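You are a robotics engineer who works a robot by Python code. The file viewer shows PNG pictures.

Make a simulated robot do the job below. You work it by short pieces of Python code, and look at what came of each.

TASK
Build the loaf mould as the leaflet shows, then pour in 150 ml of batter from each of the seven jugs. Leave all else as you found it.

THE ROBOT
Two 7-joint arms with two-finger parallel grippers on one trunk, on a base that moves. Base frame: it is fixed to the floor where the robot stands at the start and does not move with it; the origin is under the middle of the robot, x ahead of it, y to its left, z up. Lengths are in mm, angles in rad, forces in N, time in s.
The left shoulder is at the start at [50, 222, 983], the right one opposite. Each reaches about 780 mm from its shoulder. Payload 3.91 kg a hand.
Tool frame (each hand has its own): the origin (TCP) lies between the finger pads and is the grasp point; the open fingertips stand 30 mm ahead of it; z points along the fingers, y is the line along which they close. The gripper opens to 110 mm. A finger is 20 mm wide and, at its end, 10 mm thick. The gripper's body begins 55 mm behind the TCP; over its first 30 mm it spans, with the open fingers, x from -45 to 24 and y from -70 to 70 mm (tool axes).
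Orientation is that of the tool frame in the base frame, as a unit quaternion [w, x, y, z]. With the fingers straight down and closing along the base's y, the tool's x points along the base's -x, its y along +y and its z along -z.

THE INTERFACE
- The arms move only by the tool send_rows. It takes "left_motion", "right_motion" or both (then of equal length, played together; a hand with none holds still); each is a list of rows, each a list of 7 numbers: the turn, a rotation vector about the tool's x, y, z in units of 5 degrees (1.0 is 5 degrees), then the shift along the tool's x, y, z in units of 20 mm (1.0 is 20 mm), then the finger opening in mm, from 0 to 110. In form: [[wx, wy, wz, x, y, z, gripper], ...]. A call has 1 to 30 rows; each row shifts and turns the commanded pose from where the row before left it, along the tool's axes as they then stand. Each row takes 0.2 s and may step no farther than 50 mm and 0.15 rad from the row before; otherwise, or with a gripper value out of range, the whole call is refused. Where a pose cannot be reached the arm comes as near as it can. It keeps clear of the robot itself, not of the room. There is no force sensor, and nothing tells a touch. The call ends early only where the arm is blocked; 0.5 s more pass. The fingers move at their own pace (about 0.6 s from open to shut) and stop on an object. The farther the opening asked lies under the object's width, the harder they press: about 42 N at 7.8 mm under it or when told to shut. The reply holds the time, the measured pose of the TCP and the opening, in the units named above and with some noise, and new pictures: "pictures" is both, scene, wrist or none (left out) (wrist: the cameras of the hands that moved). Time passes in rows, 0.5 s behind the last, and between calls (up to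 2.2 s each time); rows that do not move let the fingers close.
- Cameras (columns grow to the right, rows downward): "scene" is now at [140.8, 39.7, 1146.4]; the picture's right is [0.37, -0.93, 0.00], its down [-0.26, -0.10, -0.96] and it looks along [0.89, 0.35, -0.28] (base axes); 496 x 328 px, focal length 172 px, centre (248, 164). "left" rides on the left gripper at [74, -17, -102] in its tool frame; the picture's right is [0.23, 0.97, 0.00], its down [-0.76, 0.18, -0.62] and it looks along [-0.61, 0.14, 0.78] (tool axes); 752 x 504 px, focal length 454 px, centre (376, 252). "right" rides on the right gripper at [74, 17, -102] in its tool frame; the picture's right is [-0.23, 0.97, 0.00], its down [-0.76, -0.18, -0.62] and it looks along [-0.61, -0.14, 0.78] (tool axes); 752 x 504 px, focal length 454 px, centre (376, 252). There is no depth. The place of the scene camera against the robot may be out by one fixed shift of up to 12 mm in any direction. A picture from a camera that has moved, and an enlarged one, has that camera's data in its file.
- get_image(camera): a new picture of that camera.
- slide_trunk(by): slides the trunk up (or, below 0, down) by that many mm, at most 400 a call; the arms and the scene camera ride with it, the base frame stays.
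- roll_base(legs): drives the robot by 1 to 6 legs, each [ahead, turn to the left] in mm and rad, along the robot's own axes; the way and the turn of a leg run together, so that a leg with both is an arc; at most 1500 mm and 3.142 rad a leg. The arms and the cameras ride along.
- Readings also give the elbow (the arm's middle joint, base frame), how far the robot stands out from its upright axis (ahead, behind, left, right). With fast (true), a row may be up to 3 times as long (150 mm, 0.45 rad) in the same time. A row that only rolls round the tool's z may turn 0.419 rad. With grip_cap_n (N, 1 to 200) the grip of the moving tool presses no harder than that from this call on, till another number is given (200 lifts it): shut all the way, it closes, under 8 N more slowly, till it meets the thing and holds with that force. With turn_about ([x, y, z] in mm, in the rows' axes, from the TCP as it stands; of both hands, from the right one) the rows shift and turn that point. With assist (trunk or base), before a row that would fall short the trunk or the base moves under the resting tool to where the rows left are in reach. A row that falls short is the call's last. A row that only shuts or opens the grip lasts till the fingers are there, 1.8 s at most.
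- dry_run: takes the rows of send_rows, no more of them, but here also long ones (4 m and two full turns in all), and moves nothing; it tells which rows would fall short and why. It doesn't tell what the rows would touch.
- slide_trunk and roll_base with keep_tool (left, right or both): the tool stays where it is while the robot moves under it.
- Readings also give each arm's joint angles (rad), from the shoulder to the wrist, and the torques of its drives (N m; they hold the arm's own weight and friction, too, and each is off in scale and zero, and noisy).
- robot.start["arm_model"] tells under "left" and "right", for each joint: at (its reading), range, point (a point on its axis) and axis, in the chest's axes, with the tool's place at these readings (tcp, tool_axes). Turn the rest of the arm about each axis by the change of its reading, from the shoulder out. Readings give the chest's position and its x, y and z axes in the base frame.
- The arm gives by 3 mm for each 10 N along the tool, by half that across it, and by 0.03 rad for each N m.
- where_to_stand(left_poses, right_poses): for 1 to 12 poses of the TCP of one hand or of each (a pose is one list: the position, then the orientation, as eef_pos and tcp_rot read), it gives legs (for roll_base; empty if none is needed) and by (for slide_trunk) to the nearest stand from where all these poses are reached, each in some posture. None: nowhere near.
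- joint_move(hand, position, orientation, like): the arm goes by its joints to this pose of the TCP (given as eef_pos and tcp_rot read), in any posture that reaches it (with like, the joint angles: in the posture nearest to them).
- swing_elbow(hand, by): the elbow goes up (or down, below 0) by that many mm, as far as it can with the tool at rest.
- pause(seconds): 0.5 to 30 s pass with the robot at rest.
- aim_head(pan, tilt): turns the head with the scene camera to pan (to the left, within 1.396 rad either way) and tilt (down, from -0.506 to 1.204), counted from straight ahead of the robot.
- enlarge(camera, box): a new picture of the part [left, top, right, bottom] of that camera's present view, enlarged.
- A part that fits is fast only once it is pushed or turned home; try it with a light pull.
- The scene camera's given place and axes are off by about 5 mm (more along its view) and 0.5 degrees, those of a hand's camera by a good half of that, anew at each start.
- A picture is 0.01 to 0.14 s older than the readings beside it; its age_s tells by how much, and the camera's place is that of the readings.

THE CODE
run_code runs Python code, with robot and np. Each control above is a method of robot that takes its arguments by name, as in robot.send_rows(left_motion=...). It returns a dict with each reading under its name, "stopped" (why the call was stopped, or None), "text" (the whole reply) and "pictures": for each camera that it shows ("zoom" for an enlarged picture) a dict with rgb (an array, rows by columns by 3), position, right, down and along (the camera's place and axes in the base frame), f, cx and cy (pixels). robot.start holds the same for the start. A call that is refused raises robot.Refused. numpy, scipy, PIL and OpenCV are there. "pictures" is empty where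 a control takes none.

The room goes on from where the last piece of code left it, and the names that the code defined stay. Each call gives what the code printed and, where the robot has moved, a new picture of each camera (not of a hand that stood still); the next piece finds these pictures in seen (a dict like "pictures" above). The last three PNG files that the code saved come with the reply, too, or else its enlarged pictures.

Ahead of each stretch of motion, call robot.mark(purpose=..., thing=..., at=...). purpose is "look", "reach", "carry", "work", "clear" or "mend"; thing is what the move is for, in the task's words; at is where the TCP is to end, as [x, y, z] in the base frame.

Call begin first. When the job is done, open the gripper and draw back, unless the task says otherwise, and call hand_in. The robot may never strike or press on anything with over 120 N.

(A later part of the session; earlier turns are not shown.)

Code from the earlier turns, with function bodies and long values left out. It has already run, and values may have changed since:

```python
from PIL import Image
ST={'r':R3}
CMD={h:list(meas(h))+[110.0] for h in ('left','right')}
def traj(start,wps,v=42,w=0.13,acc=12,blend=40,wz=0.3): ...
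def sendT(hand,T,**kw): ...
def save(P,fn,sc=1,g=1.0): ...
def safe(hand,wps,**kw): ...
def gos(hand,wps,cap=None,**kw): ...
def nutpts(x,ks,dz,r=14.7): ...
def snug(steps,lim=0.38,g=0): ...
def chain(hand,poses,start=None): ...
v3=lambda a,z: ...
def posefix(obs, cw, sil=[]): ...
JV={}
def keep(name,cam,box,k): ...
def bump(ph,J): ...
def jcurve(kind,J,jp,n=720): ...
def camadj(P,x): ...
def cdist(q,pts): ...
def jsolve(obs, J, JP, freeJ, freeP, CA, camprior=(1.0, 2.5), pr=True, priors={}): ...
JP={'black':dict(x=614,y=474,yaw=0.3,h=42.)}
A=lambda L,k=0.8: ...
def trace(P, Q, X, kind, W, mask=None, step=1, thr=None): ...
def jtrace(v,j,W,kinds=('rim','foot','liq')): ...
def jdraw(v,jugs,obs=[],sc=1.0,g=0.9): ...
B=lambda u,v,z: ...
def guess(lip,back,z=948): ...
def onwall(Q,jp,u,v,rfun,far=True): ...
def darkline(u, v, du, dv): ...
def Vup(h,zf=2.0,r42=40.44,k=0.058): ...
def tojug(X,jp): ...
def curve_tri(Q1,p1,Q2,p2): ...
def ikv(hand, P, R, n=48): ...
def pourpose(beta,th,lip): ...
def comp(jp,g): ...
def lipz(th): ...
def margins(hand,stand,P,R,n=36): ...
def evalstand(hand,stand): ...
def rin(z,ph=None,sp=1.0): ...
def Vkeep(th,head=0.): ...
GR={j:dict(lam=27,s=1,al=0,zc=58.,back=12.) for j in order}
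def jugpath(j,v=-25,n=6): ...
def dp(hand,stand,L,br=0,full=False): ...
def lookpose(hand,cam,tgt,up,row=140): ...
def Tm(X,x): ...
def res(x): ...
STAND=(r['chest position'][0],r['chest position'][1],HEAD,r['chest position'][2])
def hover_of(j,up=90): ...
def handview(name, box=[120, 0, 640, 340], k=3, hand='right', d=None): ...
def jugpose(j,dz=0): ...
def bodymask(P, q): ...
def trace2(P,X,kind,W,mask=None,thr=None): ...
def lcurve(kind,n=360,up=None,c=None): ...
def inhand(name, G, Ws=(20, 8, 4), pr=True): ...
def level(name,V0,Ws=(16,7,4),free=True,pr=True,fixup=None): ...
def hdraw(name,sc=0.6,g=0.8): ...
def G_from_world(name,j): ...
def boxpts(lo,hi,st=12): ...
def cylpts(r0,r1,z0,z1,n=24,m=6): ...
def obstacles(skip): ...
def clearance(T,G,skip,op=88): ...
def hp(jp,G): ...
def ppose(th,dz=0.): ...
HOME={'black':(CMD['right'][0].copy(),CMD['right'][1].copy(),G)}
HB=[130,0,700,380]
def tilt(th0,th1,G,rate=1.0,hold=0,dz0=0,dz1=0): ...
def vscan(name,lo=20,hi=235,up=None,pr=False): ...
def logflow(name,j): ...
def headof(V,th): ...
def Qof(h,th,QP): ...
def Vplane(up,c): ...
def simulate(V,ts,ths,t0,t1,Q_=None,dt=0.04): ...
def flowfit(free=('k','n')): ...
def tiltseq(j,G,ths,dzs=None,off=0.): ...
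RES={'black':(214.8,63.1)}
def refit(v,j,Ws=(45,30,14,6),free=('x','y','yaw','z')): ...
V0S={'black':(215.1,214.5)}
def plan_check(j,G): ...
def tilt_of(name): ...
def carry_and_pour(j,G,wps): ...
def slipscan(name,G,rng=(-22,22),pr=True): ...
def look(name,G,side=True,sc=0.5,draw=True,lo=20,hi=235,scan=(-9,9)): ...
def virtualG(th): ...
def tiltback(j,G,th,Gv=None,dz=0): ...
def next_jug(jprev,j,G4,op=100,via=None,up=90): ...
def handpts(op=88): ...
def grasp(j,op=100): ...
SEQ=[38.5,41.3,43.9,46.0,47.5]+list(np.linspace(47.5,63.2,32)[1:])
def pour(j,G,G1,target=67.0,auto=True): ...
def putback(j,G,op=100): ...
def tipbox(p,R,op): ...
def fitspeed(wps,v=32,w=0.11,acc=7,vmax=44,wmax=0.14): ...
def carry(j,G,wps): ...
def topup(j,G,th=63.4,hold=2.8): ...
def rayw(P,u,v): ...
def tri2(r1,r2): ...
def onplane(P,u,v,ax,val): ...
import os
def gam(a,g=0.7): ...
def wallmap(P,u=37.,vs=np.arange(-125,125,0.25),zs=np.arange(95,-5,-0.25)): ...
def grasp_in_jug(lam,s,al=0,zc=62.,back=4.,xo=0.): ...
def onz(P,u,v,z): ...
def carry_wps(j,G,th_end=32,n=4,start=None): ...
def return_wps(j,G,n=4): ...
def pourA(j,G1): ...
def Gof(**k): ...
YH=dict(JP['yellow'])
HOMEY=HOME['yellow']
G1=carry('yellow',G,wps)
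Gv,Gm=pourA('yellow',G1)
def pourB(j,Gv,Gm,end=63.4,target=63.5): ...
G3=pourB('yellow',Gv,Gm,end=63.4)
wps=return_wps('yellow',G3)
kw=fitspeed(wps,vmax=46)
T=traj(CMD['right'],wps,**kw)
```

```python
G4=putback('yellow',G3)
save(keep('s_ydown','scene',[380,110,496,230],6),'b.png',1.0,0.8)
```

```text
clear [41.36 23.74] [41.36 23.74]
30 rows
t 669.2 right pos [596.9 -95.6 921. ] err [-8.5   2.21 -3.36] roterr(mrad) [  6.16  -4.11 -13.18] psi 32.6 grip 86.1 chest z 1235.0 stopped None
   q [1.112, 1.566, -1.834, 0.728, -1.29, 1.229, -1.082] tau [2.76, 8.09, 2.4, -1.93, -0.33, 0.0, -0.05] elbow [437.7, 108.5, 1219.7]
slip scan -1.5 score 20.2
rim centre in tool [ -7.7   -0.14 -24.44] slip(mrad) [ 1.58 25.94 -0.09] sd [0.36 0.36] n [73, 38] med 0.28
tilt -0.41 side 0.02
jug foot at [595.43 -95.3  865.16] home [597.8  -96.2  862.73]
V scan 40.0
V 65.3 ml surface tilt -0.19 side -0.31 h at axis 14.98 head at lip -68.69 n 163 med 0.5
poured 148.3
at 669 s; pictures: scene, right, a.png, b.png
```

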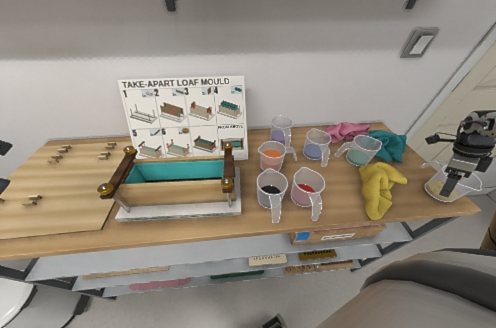

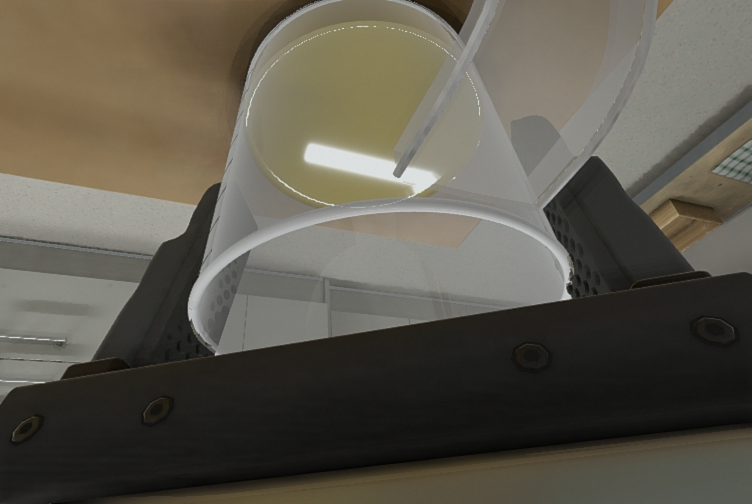

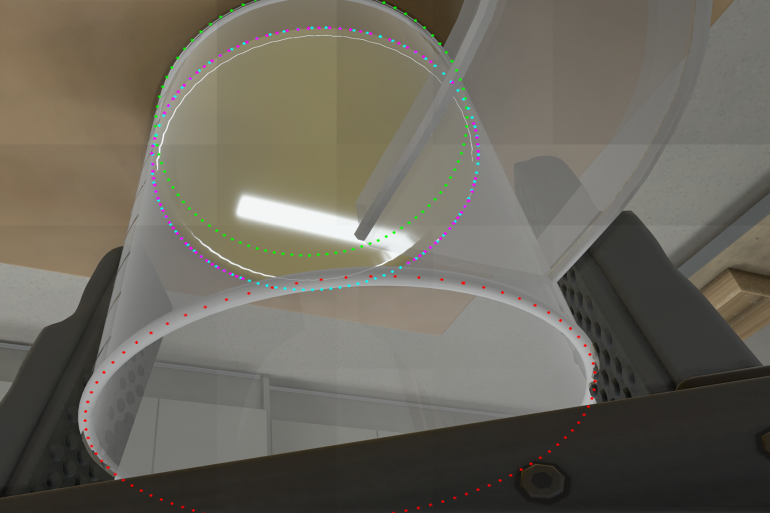

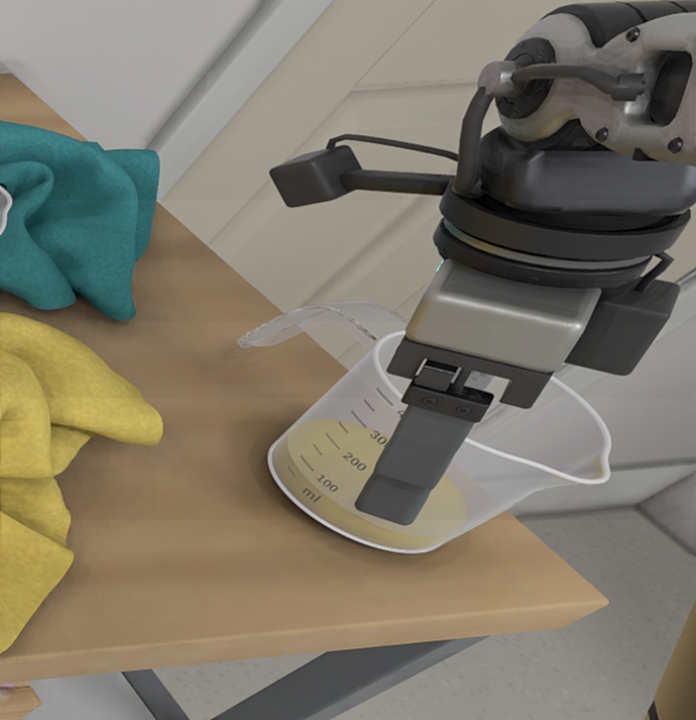

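```python
p,R,_=CMD['right']
for lam,al in((17,32),(14,32),(17,0),(17,-32)):
    GR['orange']=dict(lam=lam,s=-1,al=al,zc=52.,back=6.);Gy=Gof(**GR['orange'])
    ph,Rh=hover_of('orange',90);pg,Rg=hover_of('orange',0)
    w_=[(np.array([p[0],p[1]+30,1020]),R,100,None,25),(ph,Rh,100,None,5),(pg,Rg,100)]
    wc=carry_wps('orange',Gy,th_end=36,start=(pg,Rg,0));T=traj([p,R,100],w_,v=36,w=0.13,acc=9);T2=traj([pg,Rg,0],wc,v=32,w=0.11,acc=7)
    Tp=[hp(ppose(t),Gy) for t in(48,60,66)]
    Tall=[T[i][:2] for i in np.linspace(0,len(T)-1,10).round().astype(int)]+[T2[i][:2] for i in np.linspace(0,len(T2)-1,16).round().astype(int)]+Tp
    print(lam,al,len(T),len(T2),chain('right',Tall)[:200],'clear',clearance(T[5:],None,'orange',100)[:,0].min().round(),clearance(T2,Gy,'orange').min(0).round())
    try:
        q=dp('right',STAND,Tall,br=1,full=True);print(' q6',q[:,5].round(2));print(' q7',q[:,6].round(2))
    except Exception as e: print(e)
```

```text
17 32 24 41 every row is in reach clear 32.0 [35. 21.]
 q6 [1.25 1.59 1.58 1.68 1.72 1.7  1.67 1.65 1.44 1.31 1.32 1.53 1.68 1.66 1.68 1.67 1.69 1.71 1.68 1.7  1.71 1.72 1.68 1.7  1.63 1.43 1.15 0.84 0.71]
 q7 [-1.1  -0.97 -0.63 -0.06  0.3   0.83  1.16  1.63  1.68  1.62  1.63  1.7   1.75  1.61  1.36  1.18  0.91  0.64  0.46  0.27  0.08 -0.08 -0.34 -0.59
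 -0.59 -0.53 -0.46 -0.38 -0.35]
14 32 24 41 every row is in reach clear 33.0 [35. 21.]
 q6 [1.25 1.59 1.57 1.66 1.7  1.68 1.66 1.59 1.44 1.31 1.32 1.53 1.69 1.66 1.66 1.65 1.65 1.66 1.67 1.7  1.66 1.67 1.69 1.66 1.53 1.38 1.1  0.78 0.58]
 q7 [-1.1  -0.97 -0.63 -0.05  0.32  0.85  1.19  1.66  1.72  1.67  1.68  1.74  1.78  1.64  1.39  1.21  0.94  0.67  0.51  0.31  0.1  -0.06 -0.34 -0.59
 -0.58 -0.55 -0.49 -0.43 -0.36]
17 0 26 41 every row is in reach clear 27.0 [33. 21.]
 q6 [1.25 1.59 1.6  1.57 1.69 1.63 1.59 1.49 1.28 1.08 1.15 1.31 1.54 1.69 1.69 1.67 1.69 1.67 1.66 1.67 1.67 1.65 1.65 1.69 1.66 1.47 1.19 0.88 0.75]
 q7 [-1.1  -0.97 -0.44 -0.07  0.53  1.1   1.67  2.03  2.3   2.25  2.26  2.32  2.36  2.23  1.97  1.79  1.51  1.21  1.01  0.78  0.54  0.36  0.09 -0.15
 -0.16 -0.12 -0.1  -0.11 -0.14]
17 -32 30 41 every row is in reach clear 25.0 [31. 21.]
 q6 [1.25 1.59 1.61 1.62 1.59 1.57 1.47 1.36 1.46 1.31 1.32 1.5  1.74 1.88 1.9  1.92 1.9  1.89 1.92 1.89 1.9  1.89 1.91 1.92 1.9  1.84 1.52 1.2  1.03]
 q7 [-1.1  -0.96 -0.47  0.23  0.77  1.33  1.89  2.66  2.91  2.89  2.9   2.93  2.92  2.79  2.53  2.36  2.11  1.84  1.65  1.38  1.1   0.89  0.55  0.24
  0.16  0.13  0.19  0.15  0.09]
at 669 s; pictures: scene
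```

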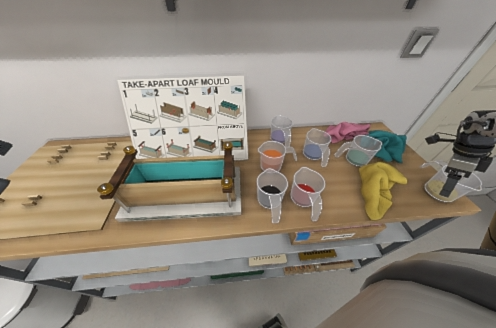

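```python
GR['orange']=dict(lam=17,s=-1,al=32,zc=52.,back=6.)
next_jug('yellow','orange',G4)
save(keep('s_oh','scene',[230,90,490,230],5),'b.png',0.9,0.8)
```

```text
clear 32.0 [ 3.  0.  2. 27. 42. 41. 45. 52. 71. 85. 72. 67. 60. 53. 61. 49. 39. 34. 34. 33. 32. 33.]
t 669.9 right pos [596.3 -94.5 917.7] err [-9.1   3.31 -4.24] roterr(mrad) [  6.16  -4.11 -13.18] psi 32.6 grip 100.4 chest z 1235.0 stopped None
   q [1.101, 1.557, -1.841, 0.721, -1.274, 1.218, -1.084] tau [2.46, 7.66, 2.09, -1.98, -0.26, 0.03, -0.09] elbow [442.2, 104.9, 1217.9]
22 rows
t 674.9 right pos [ 769.2  440.6 1011.5] err [-2.79 -0.16  1.01] roterr(mrad) [ 4.89 -2.66 -8.32] psi -58.4 grip 100.4 chest z 1238.2 stopped None
   q [1.433, 0.997, -1.51, 1.382, -1.339, 1.447, 1.723] tau [10.5, 1.32, 5.34, 1.21, 0.24, -0.09, -0.16] elbow [573.3, 215.7, 1212.7]
orange.x 777.137(0.05)  orange.y 436.744(0.12)  orange.yaw 1.565(0.01)  orange.z 862.483(0.12)
rms 0.454484591981794
moved [6.08, -5.51, -0.27, -0.0]
at 675 s; pictures: scene, right, a.png, b.png
```

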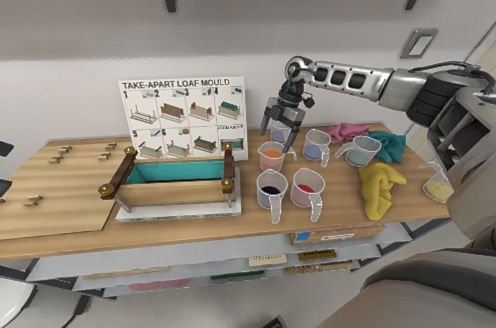

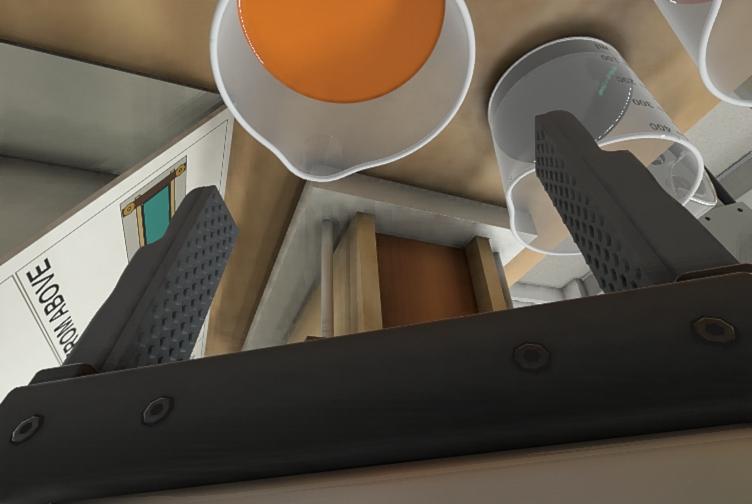

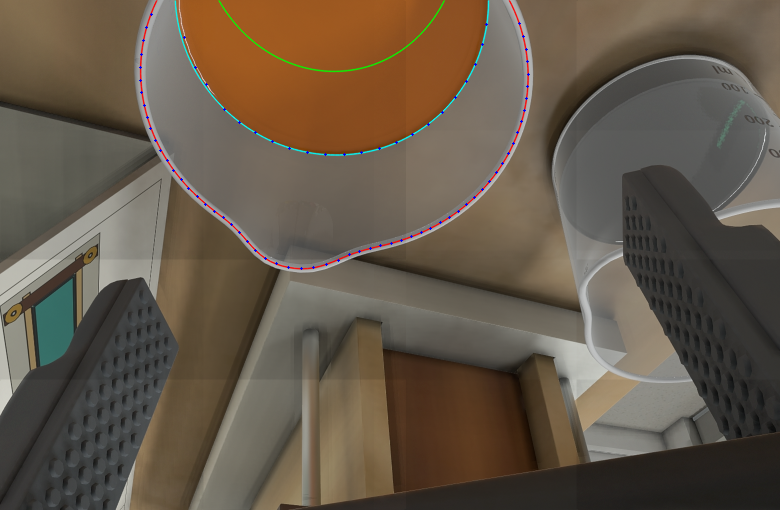

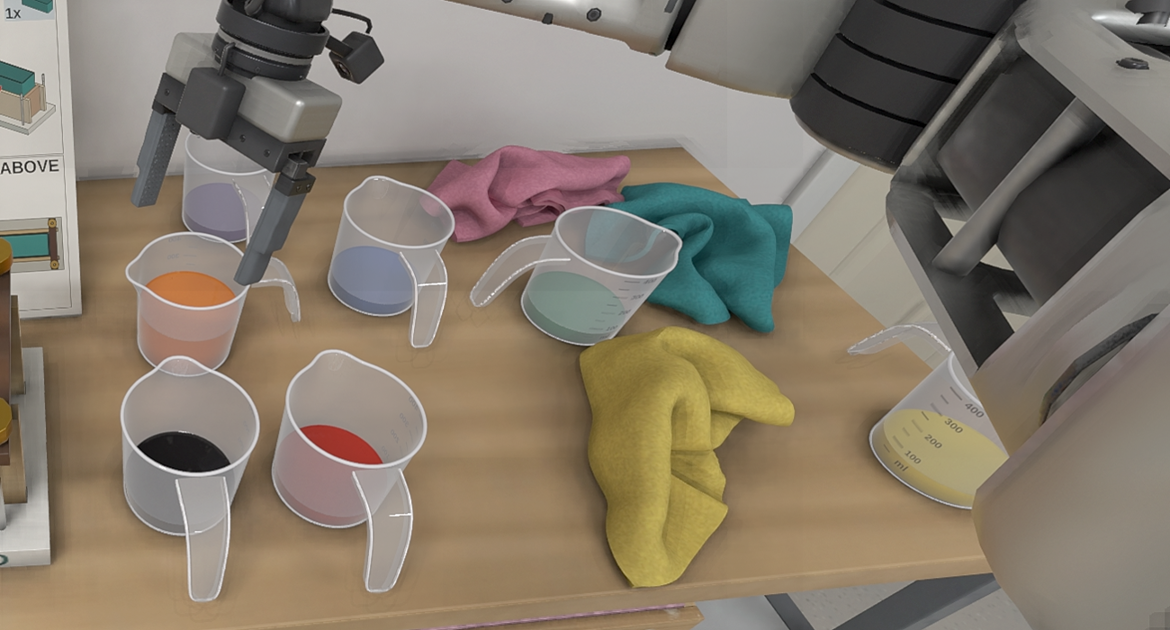

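```python
pg,Rg=hover_of('orange',0)
c=clearance([(pg,Rg,100),(pg+[0,0,30],Rg,100)],None,'orange',100);print(c);assert c.min()>15
G=grasp('orange')
wps=plan_check('orange',G)
print(fitspeed(wps,wmax=0.148))
```

```text
[[37.09 99.  ]
 [40.69 99.  ]]
7 rows
t 676.6 right pos [779.1 435.7 920. ] err [-1.44 -0.15  0.86] roterr(mrad) [  4.14  -1.58 -12.23] psi -59.0 grip 100.4 chest z 1238.2 stopped None
   q [1.262, 0.92, -1.538, 1.225, -1.367, 1.278, 1.607] tau [11.16, 2.34, 4.69, 1.43, 0.19, -0.13, -0.1] elbow [574.9, 232.9, 1180.4]
t 677.6 right pos [776.8 435.8 920.1] err [-3.74 -0.05  0.96] roterr(mrad) [  3.38   1.11 -11.82] psi -59.0 grip 86.7 chest z 1238.2 stopped None
   q [1.262, 0.92, -1.538, 1.225, -1.367, 1.283, 1.607] tau [11.42, 2.13, 4.79, 1.47, 0.31, -0.07, -0.11] elbow [574.9, 232.9, 1180.4]
rim centre in tool [ -8.67  -0.08 -22.64] slip(mrad) [ 0.52 -1.45 -0.16] sd [0.43 0.38] n [78, 37] med 0.18
tilt -0.09 side 0.02
V scan 214.8
V 213.0 ml surface tilt 0.00 side -0.20 h at axis 43.80 head at lip -39.69 n 175 med 0.52
41 rows, clear [35.87 21.45] after lift [35.87 21.45]
pour clear [19.54 23.65]
every row is in reach
q at lift, 36, 66: [[1.55, 0.87, -2.02, 1.21, -1.08, 1.12, 1.52], [1.45, 0.26, -1.41, 1.46, -1.87, 1.32, -0.48], [1.45, 0.56, -1.65, 1.76, -2.02, 0.58, -0.24]]
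{'v': 36, 'w': 0.125, 'acc': 7}
at 678 s; pictures: scene, right, a.png
```

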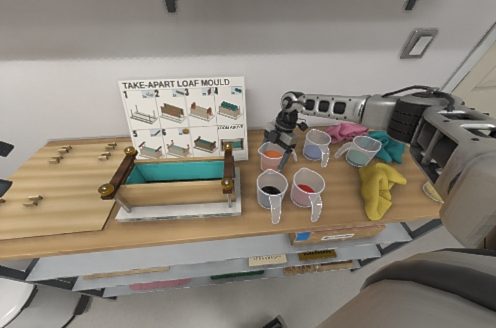

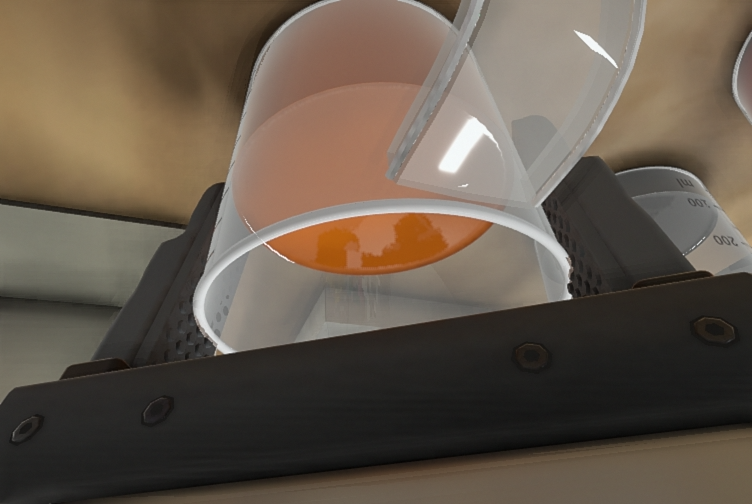

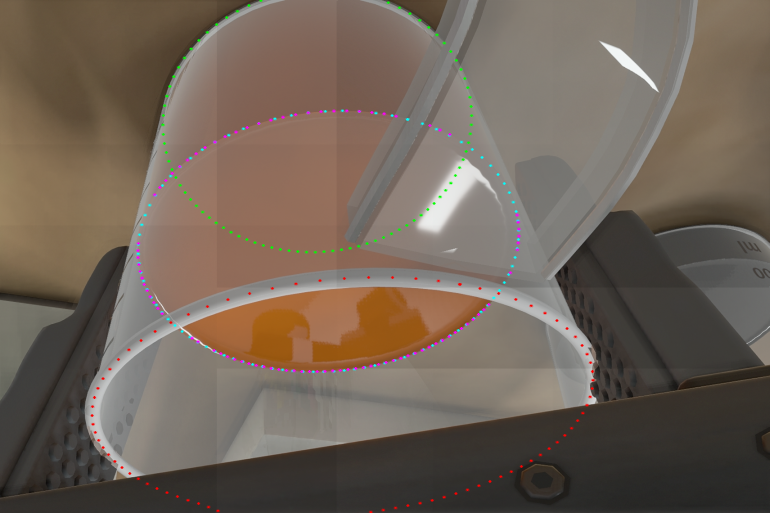

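```python
w1=wps[:-1];w1[-1]=w1[-1][:3];kw=fitspeed(w1,wmax=0.148);T=traj(CMD['right'],w1,**kw);print(kw,len(T),clearance(T,G,'orange').min(0),safe('right',w1,**kw))
assert len(T)<=30
robot.mark(purpose='carry',thing='orange jug',at=[float(v) for v in wps[-1][0]])
gos('right',w1,**kw)
G1=carry('orange',G,wps[-1:])
```

```text
{'v': np.float64(42.0), 'w': np.float64(0.14166666666666666), 'acc': np.float64(9.5)} 30 [40.48 21.41] True
30 rows
t 684.1 right pos [ 680.4  776.6 1093.6] err [ 2.26 -2.08  2.86] roterr(mrad) [ 5.46 -2.9  -9.27] psi 116.7 grip 86.7 chest z 1235.7 stopped None
   q [1.682, 0.033, -1.588, 1.148, -1.62, 1.567, -0.579] tau [14.77, -0.09, 5.58, -0.13, -0.12, -0.07, -0.15] elbow [600.2, 490.9, 1265.5]
{'v': np.float64(32.0), 'w': np.float64(0.11), 'acc': np.float64(7.0)}
7 rows
t 686.2 right pos [ 679.8  777.5 1064.6] err [ 1.68 -0.8   1.74] roterr(mrad) [  3.44  -3.72 -12.74] psi 117.5 grip 86.7 chest z 1235.7 stopped None
   q [1.56, 0.264, -1.545, 1.463, -1.763, 1.227, -0.435] tau [14.59, -0.75, 6.46, 0.47, -0.12, -0.51, -0.12] elbow [617.4, 421.1, 1234.6]
slip scan -0.9 score 17.3
rim centre in tool [ -8.32  -0.   -23.19] slip(mrad) [ 0.21 17.08 -0.08] sd [0.42 0.02] n [81, 35] med 0.23
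tilt 36.28 side 0.13
scan V 219.1 score 24.5 head -1.21
V 218.3 ml surface tilt 36.54 side 0.36 h at axis 43.95 head at lip -1.06 n 117 med 0.42
lip in mould frame [  0.57 -25.14 168.13] slip deg [ 0.01  0.08 -0.  ]
at 686 s; pictures: scene, right, b.png, a.png
```

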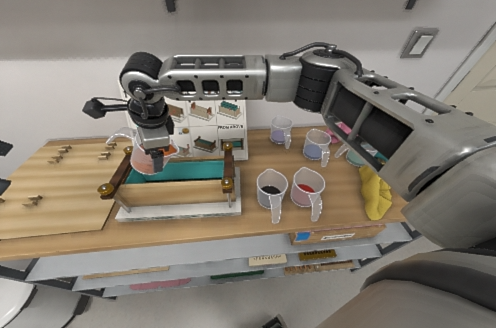

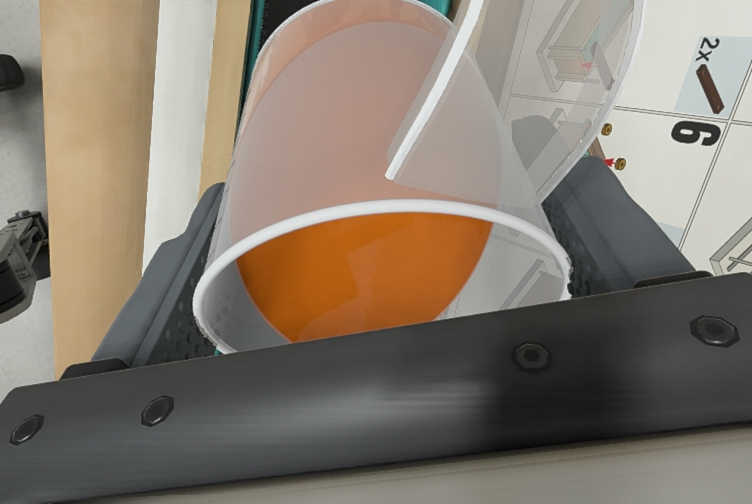

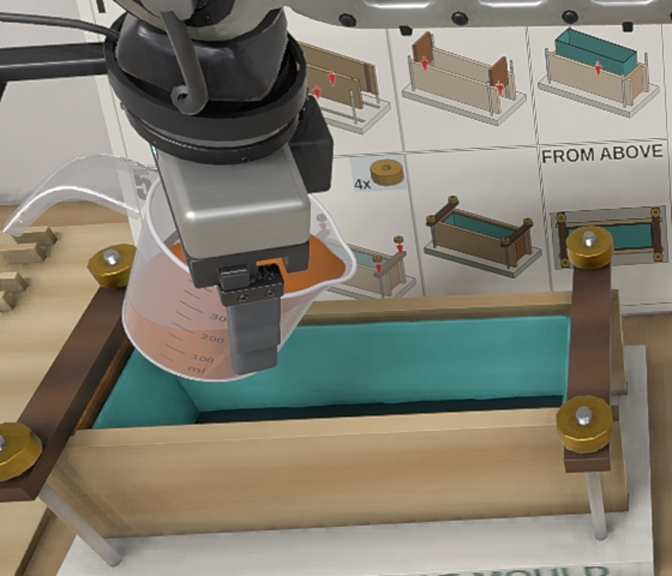

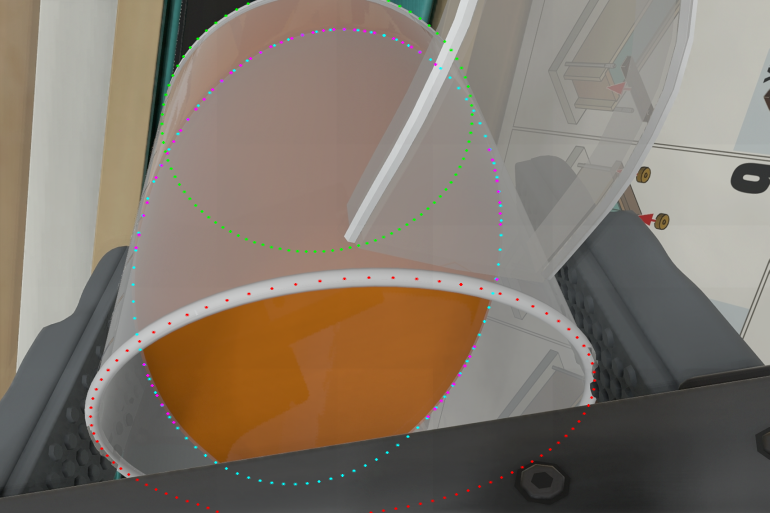

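```python
Gv,Gm=pourA('orange',G1)
off=SEQ[17]-tilt_of('rpm_orange');print('lag',off);assert abs(off)<1.5
for f in('b.png','c.png'): os.replace(f,'m_'+f)
G3=pourB('orange',Gv,Gm,end=63.1+float(np.clip(off,-0.2,0.6)))
```

```text
t 690.0 right pos [ 679.1  771.6 1060.6] err [ 1.28 -0.37  1.47] roterr(mrad) [  4.14  -5.33 -18.14] psi 121.2 grip 86.7 chest z 1235.7 stopped None
   q [1.436, 0.45, -1.497, 1.672, -1.929, 0.934, -0.344] tau [13.03, 0.16, 6.84, 1.83, -0.28, -0.96, -0.08] elbow [618.2, 368.1, 1200.4]
tail 0.15
slip scan -1.3 score 17.2
rim centre in tool [ -8.25   0.05 -23.29] slip(mrad) [ 0.59 20.36 -0.17] sd [0.44 0.67] n [81, 35] med 0.24
tilt 53.93 side 0.33
scan V 126.9 score 17.7 head 5.31
V 126.3 ml surface tilt 53.95 side 0.78 h at axis 21.51 head at lip 5.23 n 64 med 0.43
lag 0.14944473330717045
t 697.5 right pos [ 679.6  766.8 1055.7] err [2.02 0.09 1.08] roterr(mrad) [  1.05  -1.73 -15.46] psi 124.7 grip 86.6 chest z 1235.7 stopped None
   q [1.349, 0.536, -1.468, 1.745, -2.025, 0.77, -0.314] tau [12.31, 0.2, 6.24, 2.1, -0.27, -0.99, -0.06] elbow [609.4, 340.8, 1177.2]
tail 4.25
slip scan -1.15 score 17.6
rim centre in tool [ -8.19   0.16 -23.43] slip(mrad) [ 0.9  18.19 -0.28] sd [0.36 0.35] n [81, 35] med 0.18
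tilt 62.86 side 0.17
scan V 74.5 score 7.5 head 5.93
V 76.2 ml surface tilt 62.85 side 0.96 h at axis -3.49 head at lip 6.22 n 66 med 0.4
gap 5.2 tilt 62.86
V used 75.3 add 0.0 hold 0.0 Q 1.1
t 706.6 right pos [ 678.9  778.3 1084.9] err [0.67 0.9  0.72] roterr(mrad) [  3.87  -2.72 -10.96] psi 116.7 grip 86.1 chest z 1235.7 stopped None
   q [1.676, -0.024, -1.606, 1.065, -1.62, 1.618, -0.614] tau [13.94, 0.88, 4.41, 0.47, -0.23, -0.12, -0.1] elbow [589.5, 505.0, 1266.6]
cut off at 704.0 planned 703.3
slip scan -1.05 score 17.8
rim centre in tool [ -8.49  -0.05 -22.83] slip(mrad) [-2.41 20.91  0.71] sd [0.43 0.58] n [81, 36] med 0.19
tilt 12.36 side 0.18
scan 66.4
V 66.1 ml surface tilt 12.47 side 0.77 h at axis 15.08 head at lip -55.66 n 176 med 0.58
at 707 s; pictures: scene, right, c.png, a.png, b.png
```

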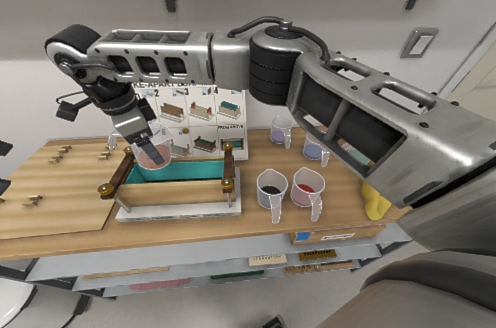

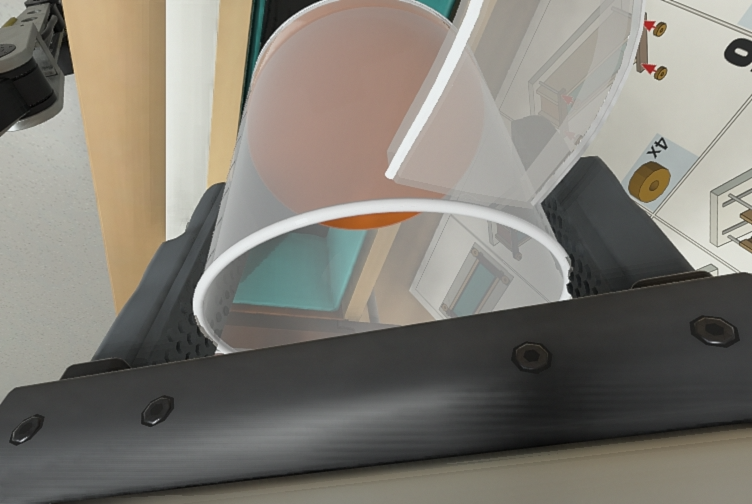

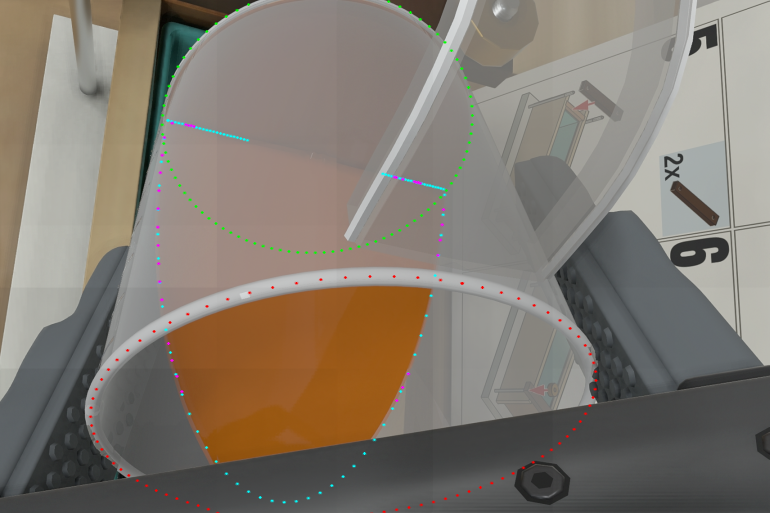

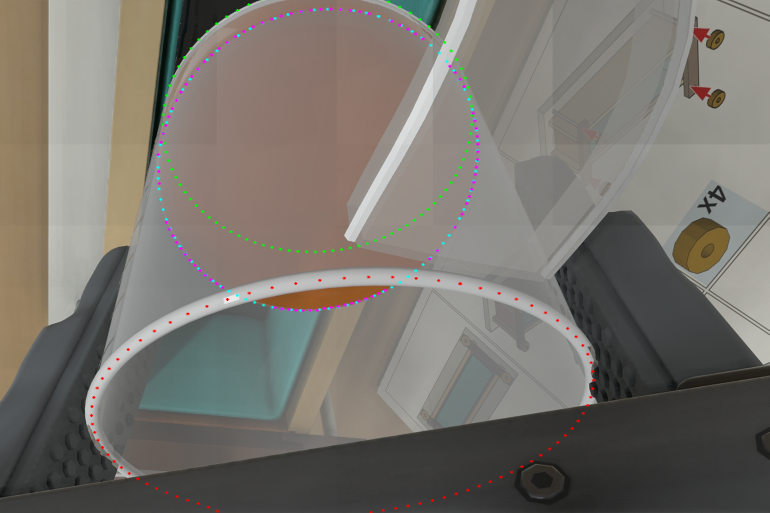

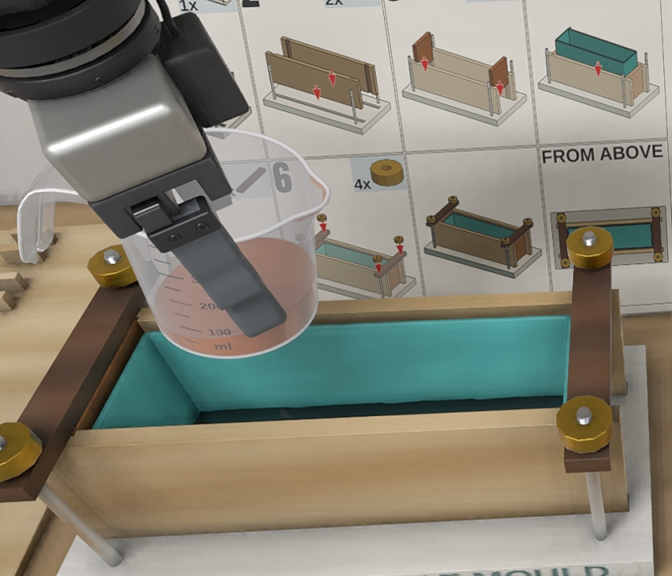

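```python
j='orange';wps=return_wps(j,G3);w1=wps[:-1];w1[-1]=w1[-1][:3];kw=fitspeed(w1,wmax=0.148);T=traj(CMD['right'],w1,**kw);c=clearance(T,G3,j);print(kw,len(T),c.min(0),safe('right',w1,**kw))
assert c.min()>12
robot.mark(purpose='carry',thing='orange jug',at=[float(v) for v in wps[-1][0]])
gos('right',w1,**kw)
gos('right',wps[-1:],v=8,acc=6)
nm='r_orange_down';W=handview(nm,box=HB);G4=inhand(nm,slipscan(nm,G3,(-6,6)),Ws=(20,10,5,3));hp_,hR=W['hand'];print('jug foot at',hp_+hR@G4[0],'home',jugpose(j)[0])
v2=level(nm,65,Ws=(12,7,4,3));RES[j]=(np.mean(V0S[j]),v2);print({k:round(float(a-b),1) for k,(a,b) in RES.items()});Image.fromarray(hdraw(nm,0.45)).save('a.png')
Image.open('m_b.png').save('b.png')
save(keep('s_odown','scene',[90,95,330,240],5),'c.png',1.0,0.8)
```

```text
{'v': np.float64(41.0), 'w': np.float64(0.13849999999999998), 'acc': np.float64(9.25)} 30 [41.95 21.34] True
30 rows
t 713.0 right pos [777.3 435.2 940.6] err [-3.16 -0.86 -0.42] roterr(mrad) [  2.25   0.14 -11.95] psi -59.0 grip 86.1 chest z 1233.5 stopped None
   q [1.412, 0.937, -1.705, 1.262, -1.269, 1.262, 1.616] tau [11.38, 0.89, 4.94, 0.16, 0.24, -0.16, -0.17] elbow [577.8, 230.3, 1203.5]
4 rows
t 714.1 right pos [779.6 436.4 920.6] err [-0.86  0.34  1.88] roterr(mrad) [  2.25   0.14 -11.95] psi -59.0 grip 86.1 chest z 1233.5 stopped None
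   q [1.368, 0.915, -1.707, 1.222, -1.271, 1.227, 1.59] tau [11.11, 1.31, 4.12, 0.65, 0.15, -0.14, -0.09] elbow [577.9, 234.3, 1191.1]
slip scan -1.35 score 18.4
rim centre in tool [ -8.66  -0.08 -22.56] slip(mrad) [ 0.58 22.46 -0.19] sd [0.42 0.56] n [79, 38] med 0.16
tilt -0.17 side 0.00
jug foot at [778.73 437.82 861.3 ] home [777.14 436.74 862.48]
V 60.7 ml surface tilt -0.38 side -1.24 h at axis 14.03 head at lip -69.79 n 120 med 0.54
{'black': 151.7, 'red': 150.5, 'purple': 152.1, 'blue': 151.8, 'teal': 154.9, 'yellow': 148.3, 'orange': 153.2}
at 714 s; pictures: scene, right, a.png, b.png, c.png
```

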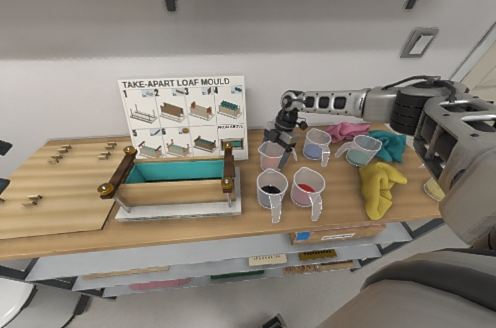

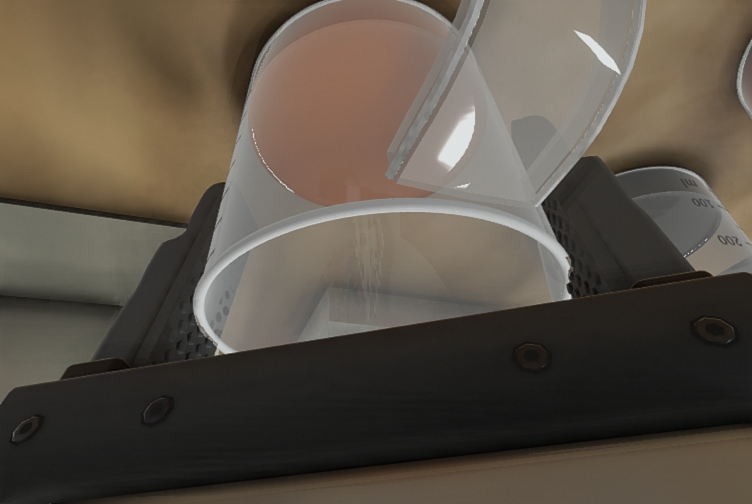

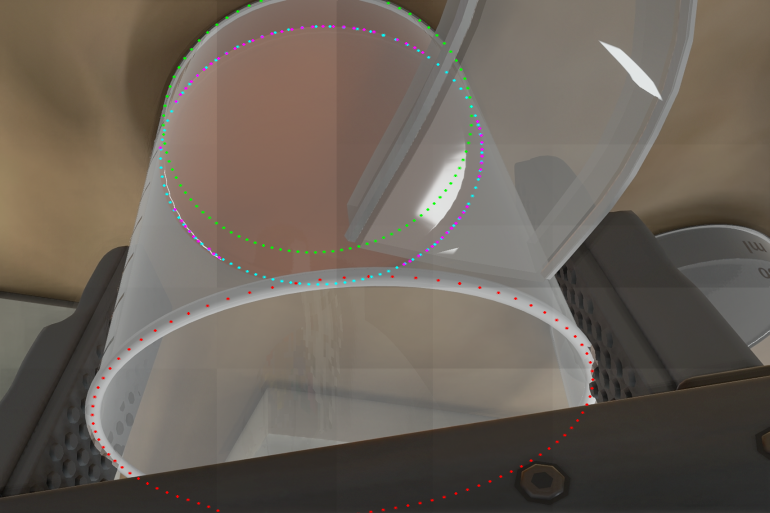

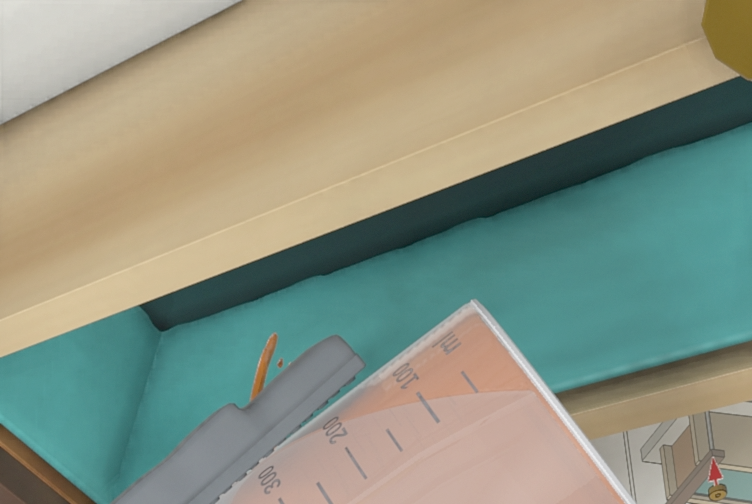

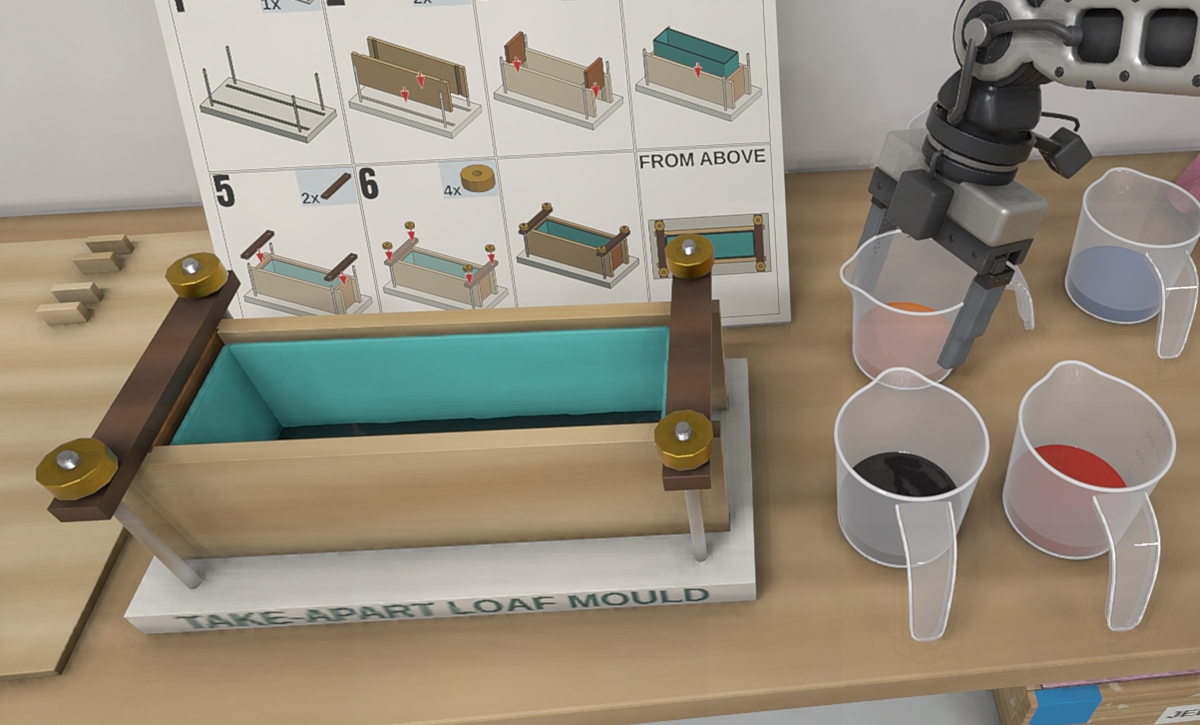

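```python
print('orange stream end',onplane(JV['lz_orange'],273,335,0,0.).round(1),'yellow',onplane(JV['lz_yellow'],310,241,0,0.).round(1))
p,R,_=CMD['right']
wps=[(np.array([p[0],p[1],1022.]),R,100,None,30),(np.array([690,440,1130.]),R,100)]
T=traj([p,R,100],wps,v=34,w=0.12,acc=9);print(clearance(T,None,'orange',100)[:,0].round(),clearance(T,None,None,100)[:,0].round());assert safe('right',wps,v=34,w=0.12,acc=9)
robot.mark(purpose='clear',thing='orange jug',at=[float(v) for v in wps[-1][0]])
sendT('right',[(p,R,100)]);gos('right',wps,v=34,w=0.12,acc=9)
save(keep('s_fin','scene',[90,95,496,245],4),'a.png',0.9,0.8)
S=keep('l_fin','left',[200,0,640,230],3);Image.fromarray(gam(S['rgb'],0.8)).save('b.png')
```

```text
orange stream end [  0.  -40.7  71. ] yellow [  0.  -35.8  36.4]
[ 36.  38.  42.  52.  68.  83.  99. 114. 122. 129. 132.] [  4.   4.   4.  19.  47.  73.  97. 114. 122. 129. 132.]
t 714.7 right pos [778.7 436.  918.3] err [-1.76 -0.06 -0.42] roterr(mrad) [  2.25   0.14 -11.95] psi -59.0 grip 100.1 chest z 1233.4 stopped None
   q [1.368, 0.915, -1.709, 1.222, -1.271, 1.225, 1.59] tau [11.15, 1.41, 4.92, 0.79, 0.28, -0.13, -0.13] elbow [577.9, 234.3, 1191.1]
11 rows
t 717.3 right pos [ 686.6  440.3 1129.8] err [-3.4  0.3 -0.2] roterr(mrad) [  3.01  -2.55 -12.35] psi -58.9 grip 100.1 chest z 1240.4 stopped None
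   q [1.733, 1.185, -1.543, 1.785, -1.201, 1.604, 2.012] tau [9.13, -2.38, 5.56, 0.08, 0.34, -0.1, -0.07] elbow [533.6, 171.4, 1263.4]
at 717 s; pictures: scene, right, a.png, b.png
```

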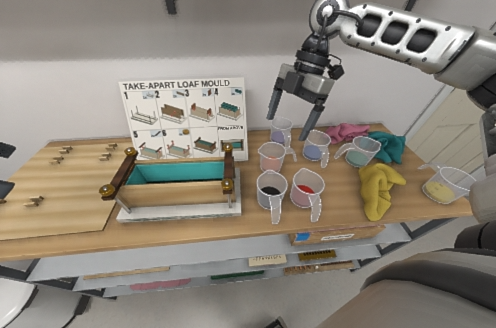

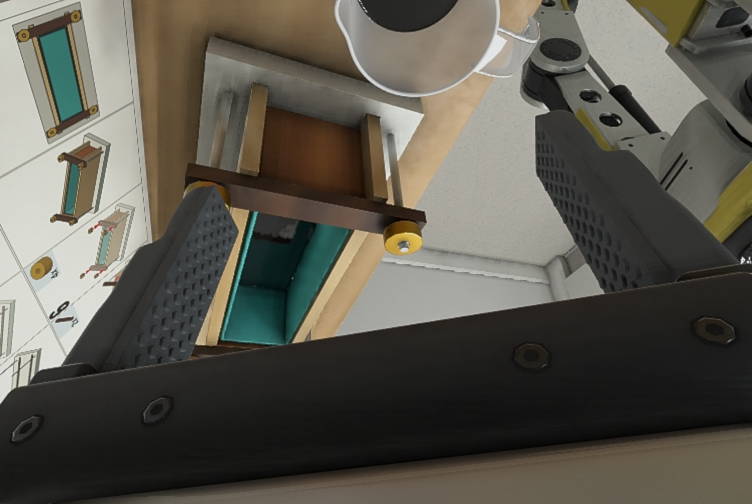

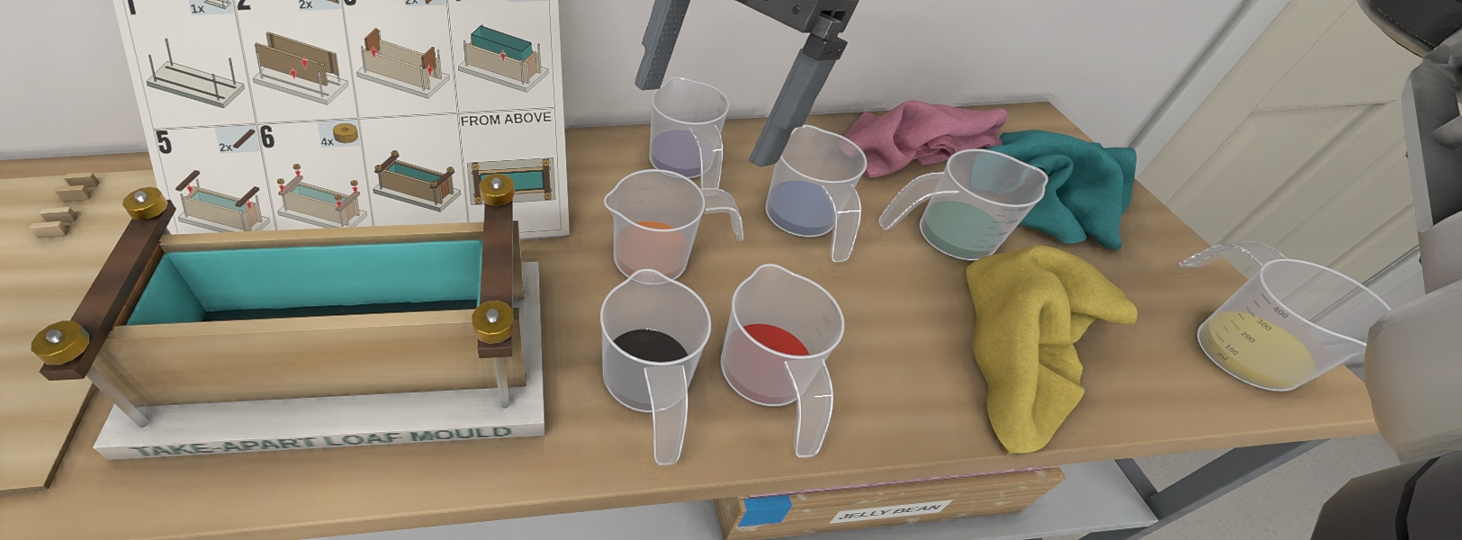

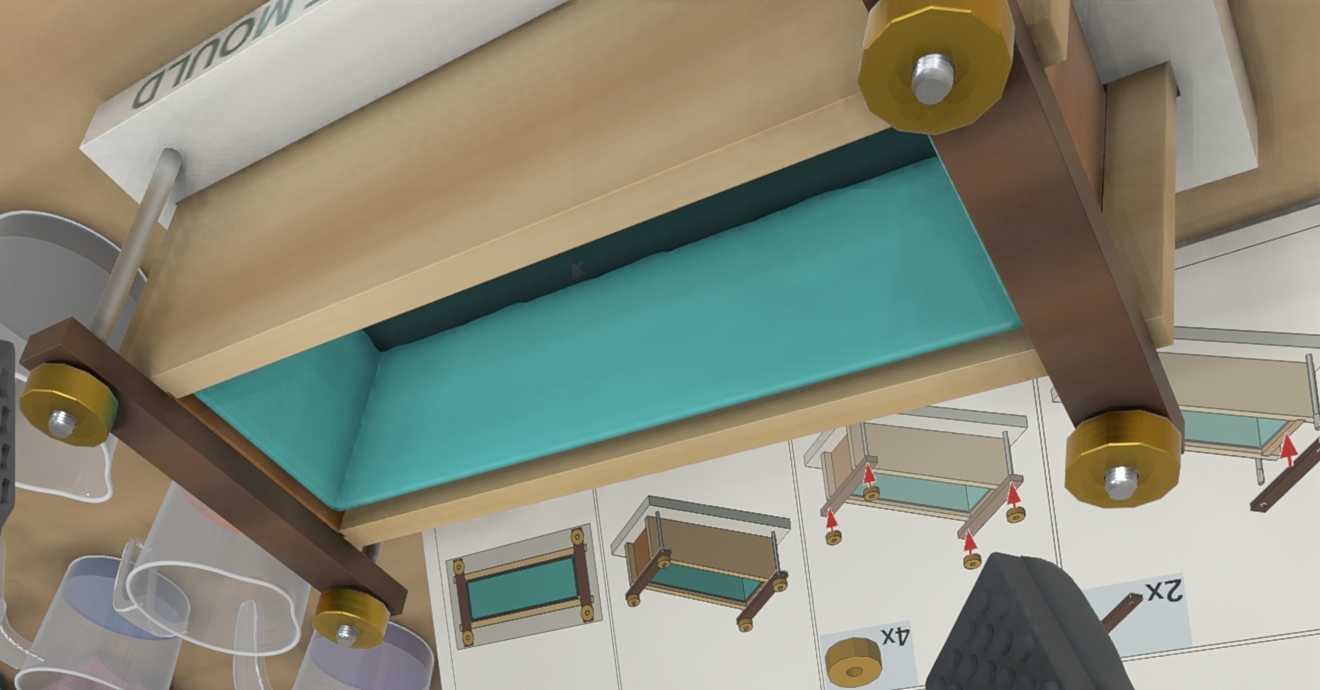

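```python
S=keep('r_fin','right',[130,20,450,360],3);Image.fromarray(gam(S['rgb'],0.75)).save('a.png')
S=keep('s_fin2','scene',[0,120,250,328],4);Image.fromarray(S['rgb']).save('b.png')
print({k:(round(float(a),1),round(float(b),1)) for k,(a,b) in RES.items()})
```

```text
{'black': (214.8, 63.1), 'red': (214.9, 64.4), 'purple': (213.6, 61.5), 'blue': (213.7, 61.9), 'teal': (212.7, 57.8), 'yellow': (213.6, 65.3), 'orange': (213.9, 60.7)}
at 717 s; pictures: a.png, b.png
```

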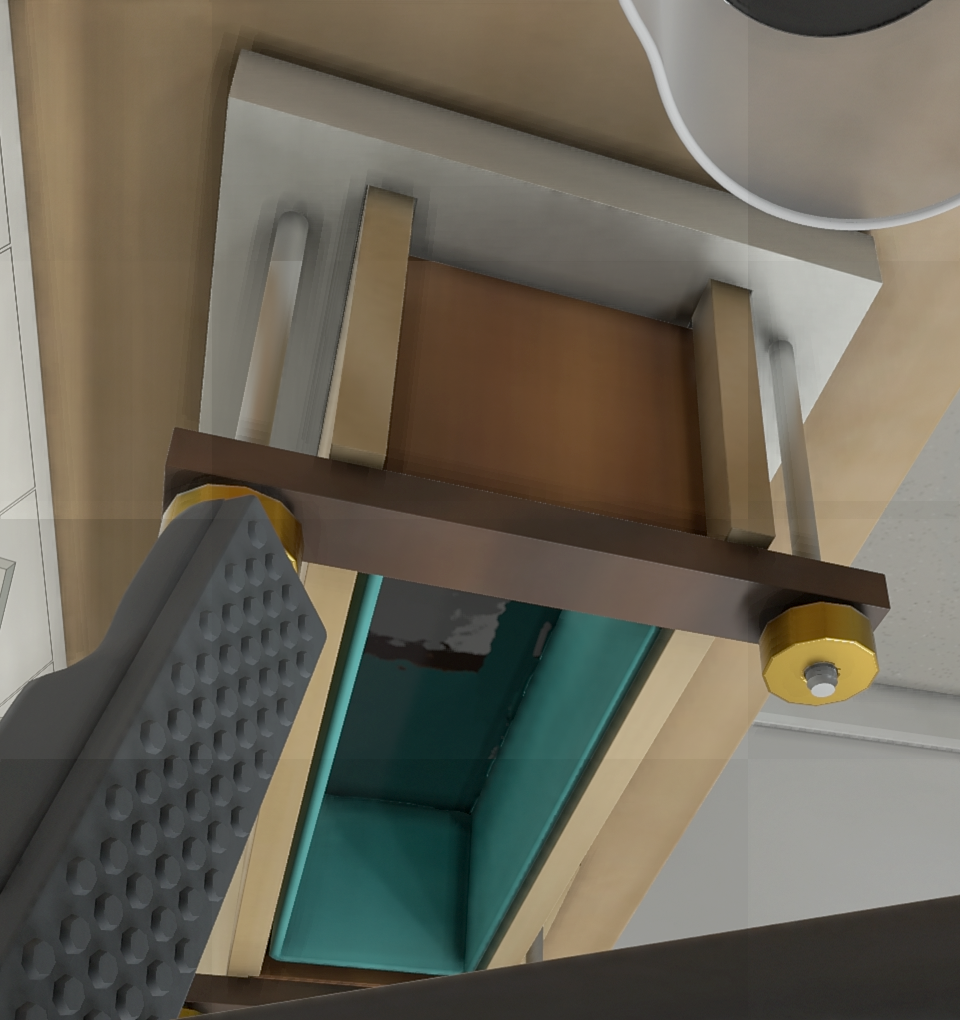

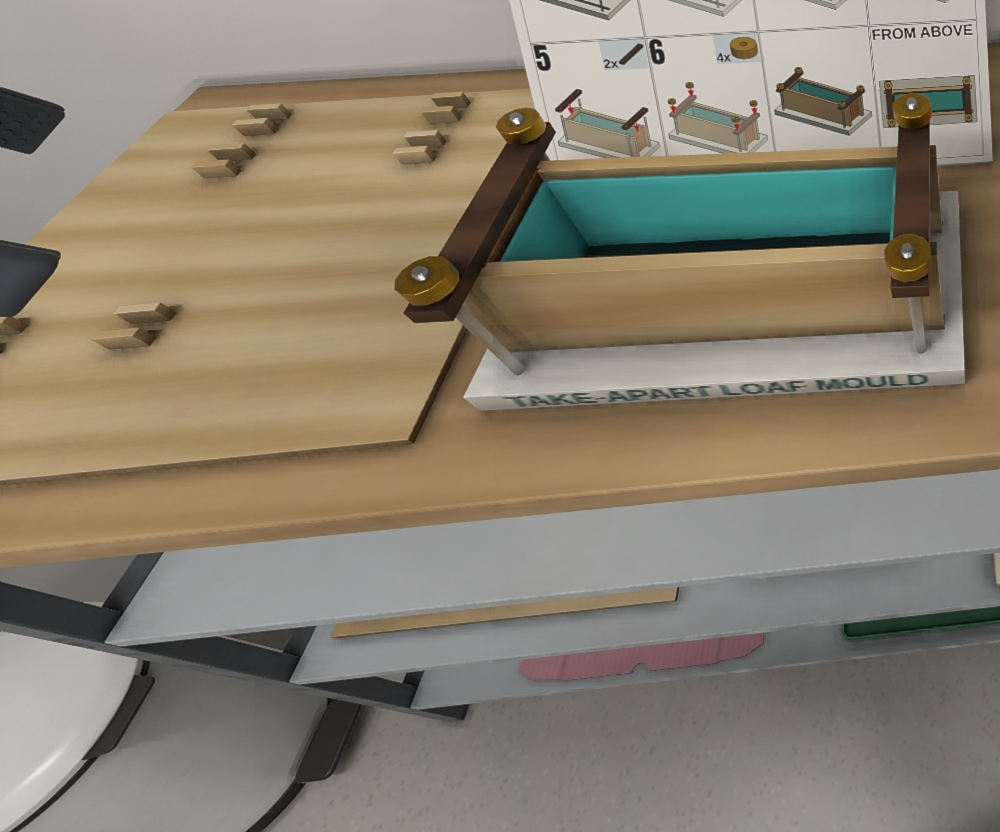

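Request:
hand_in()

```text
Handed in.
```

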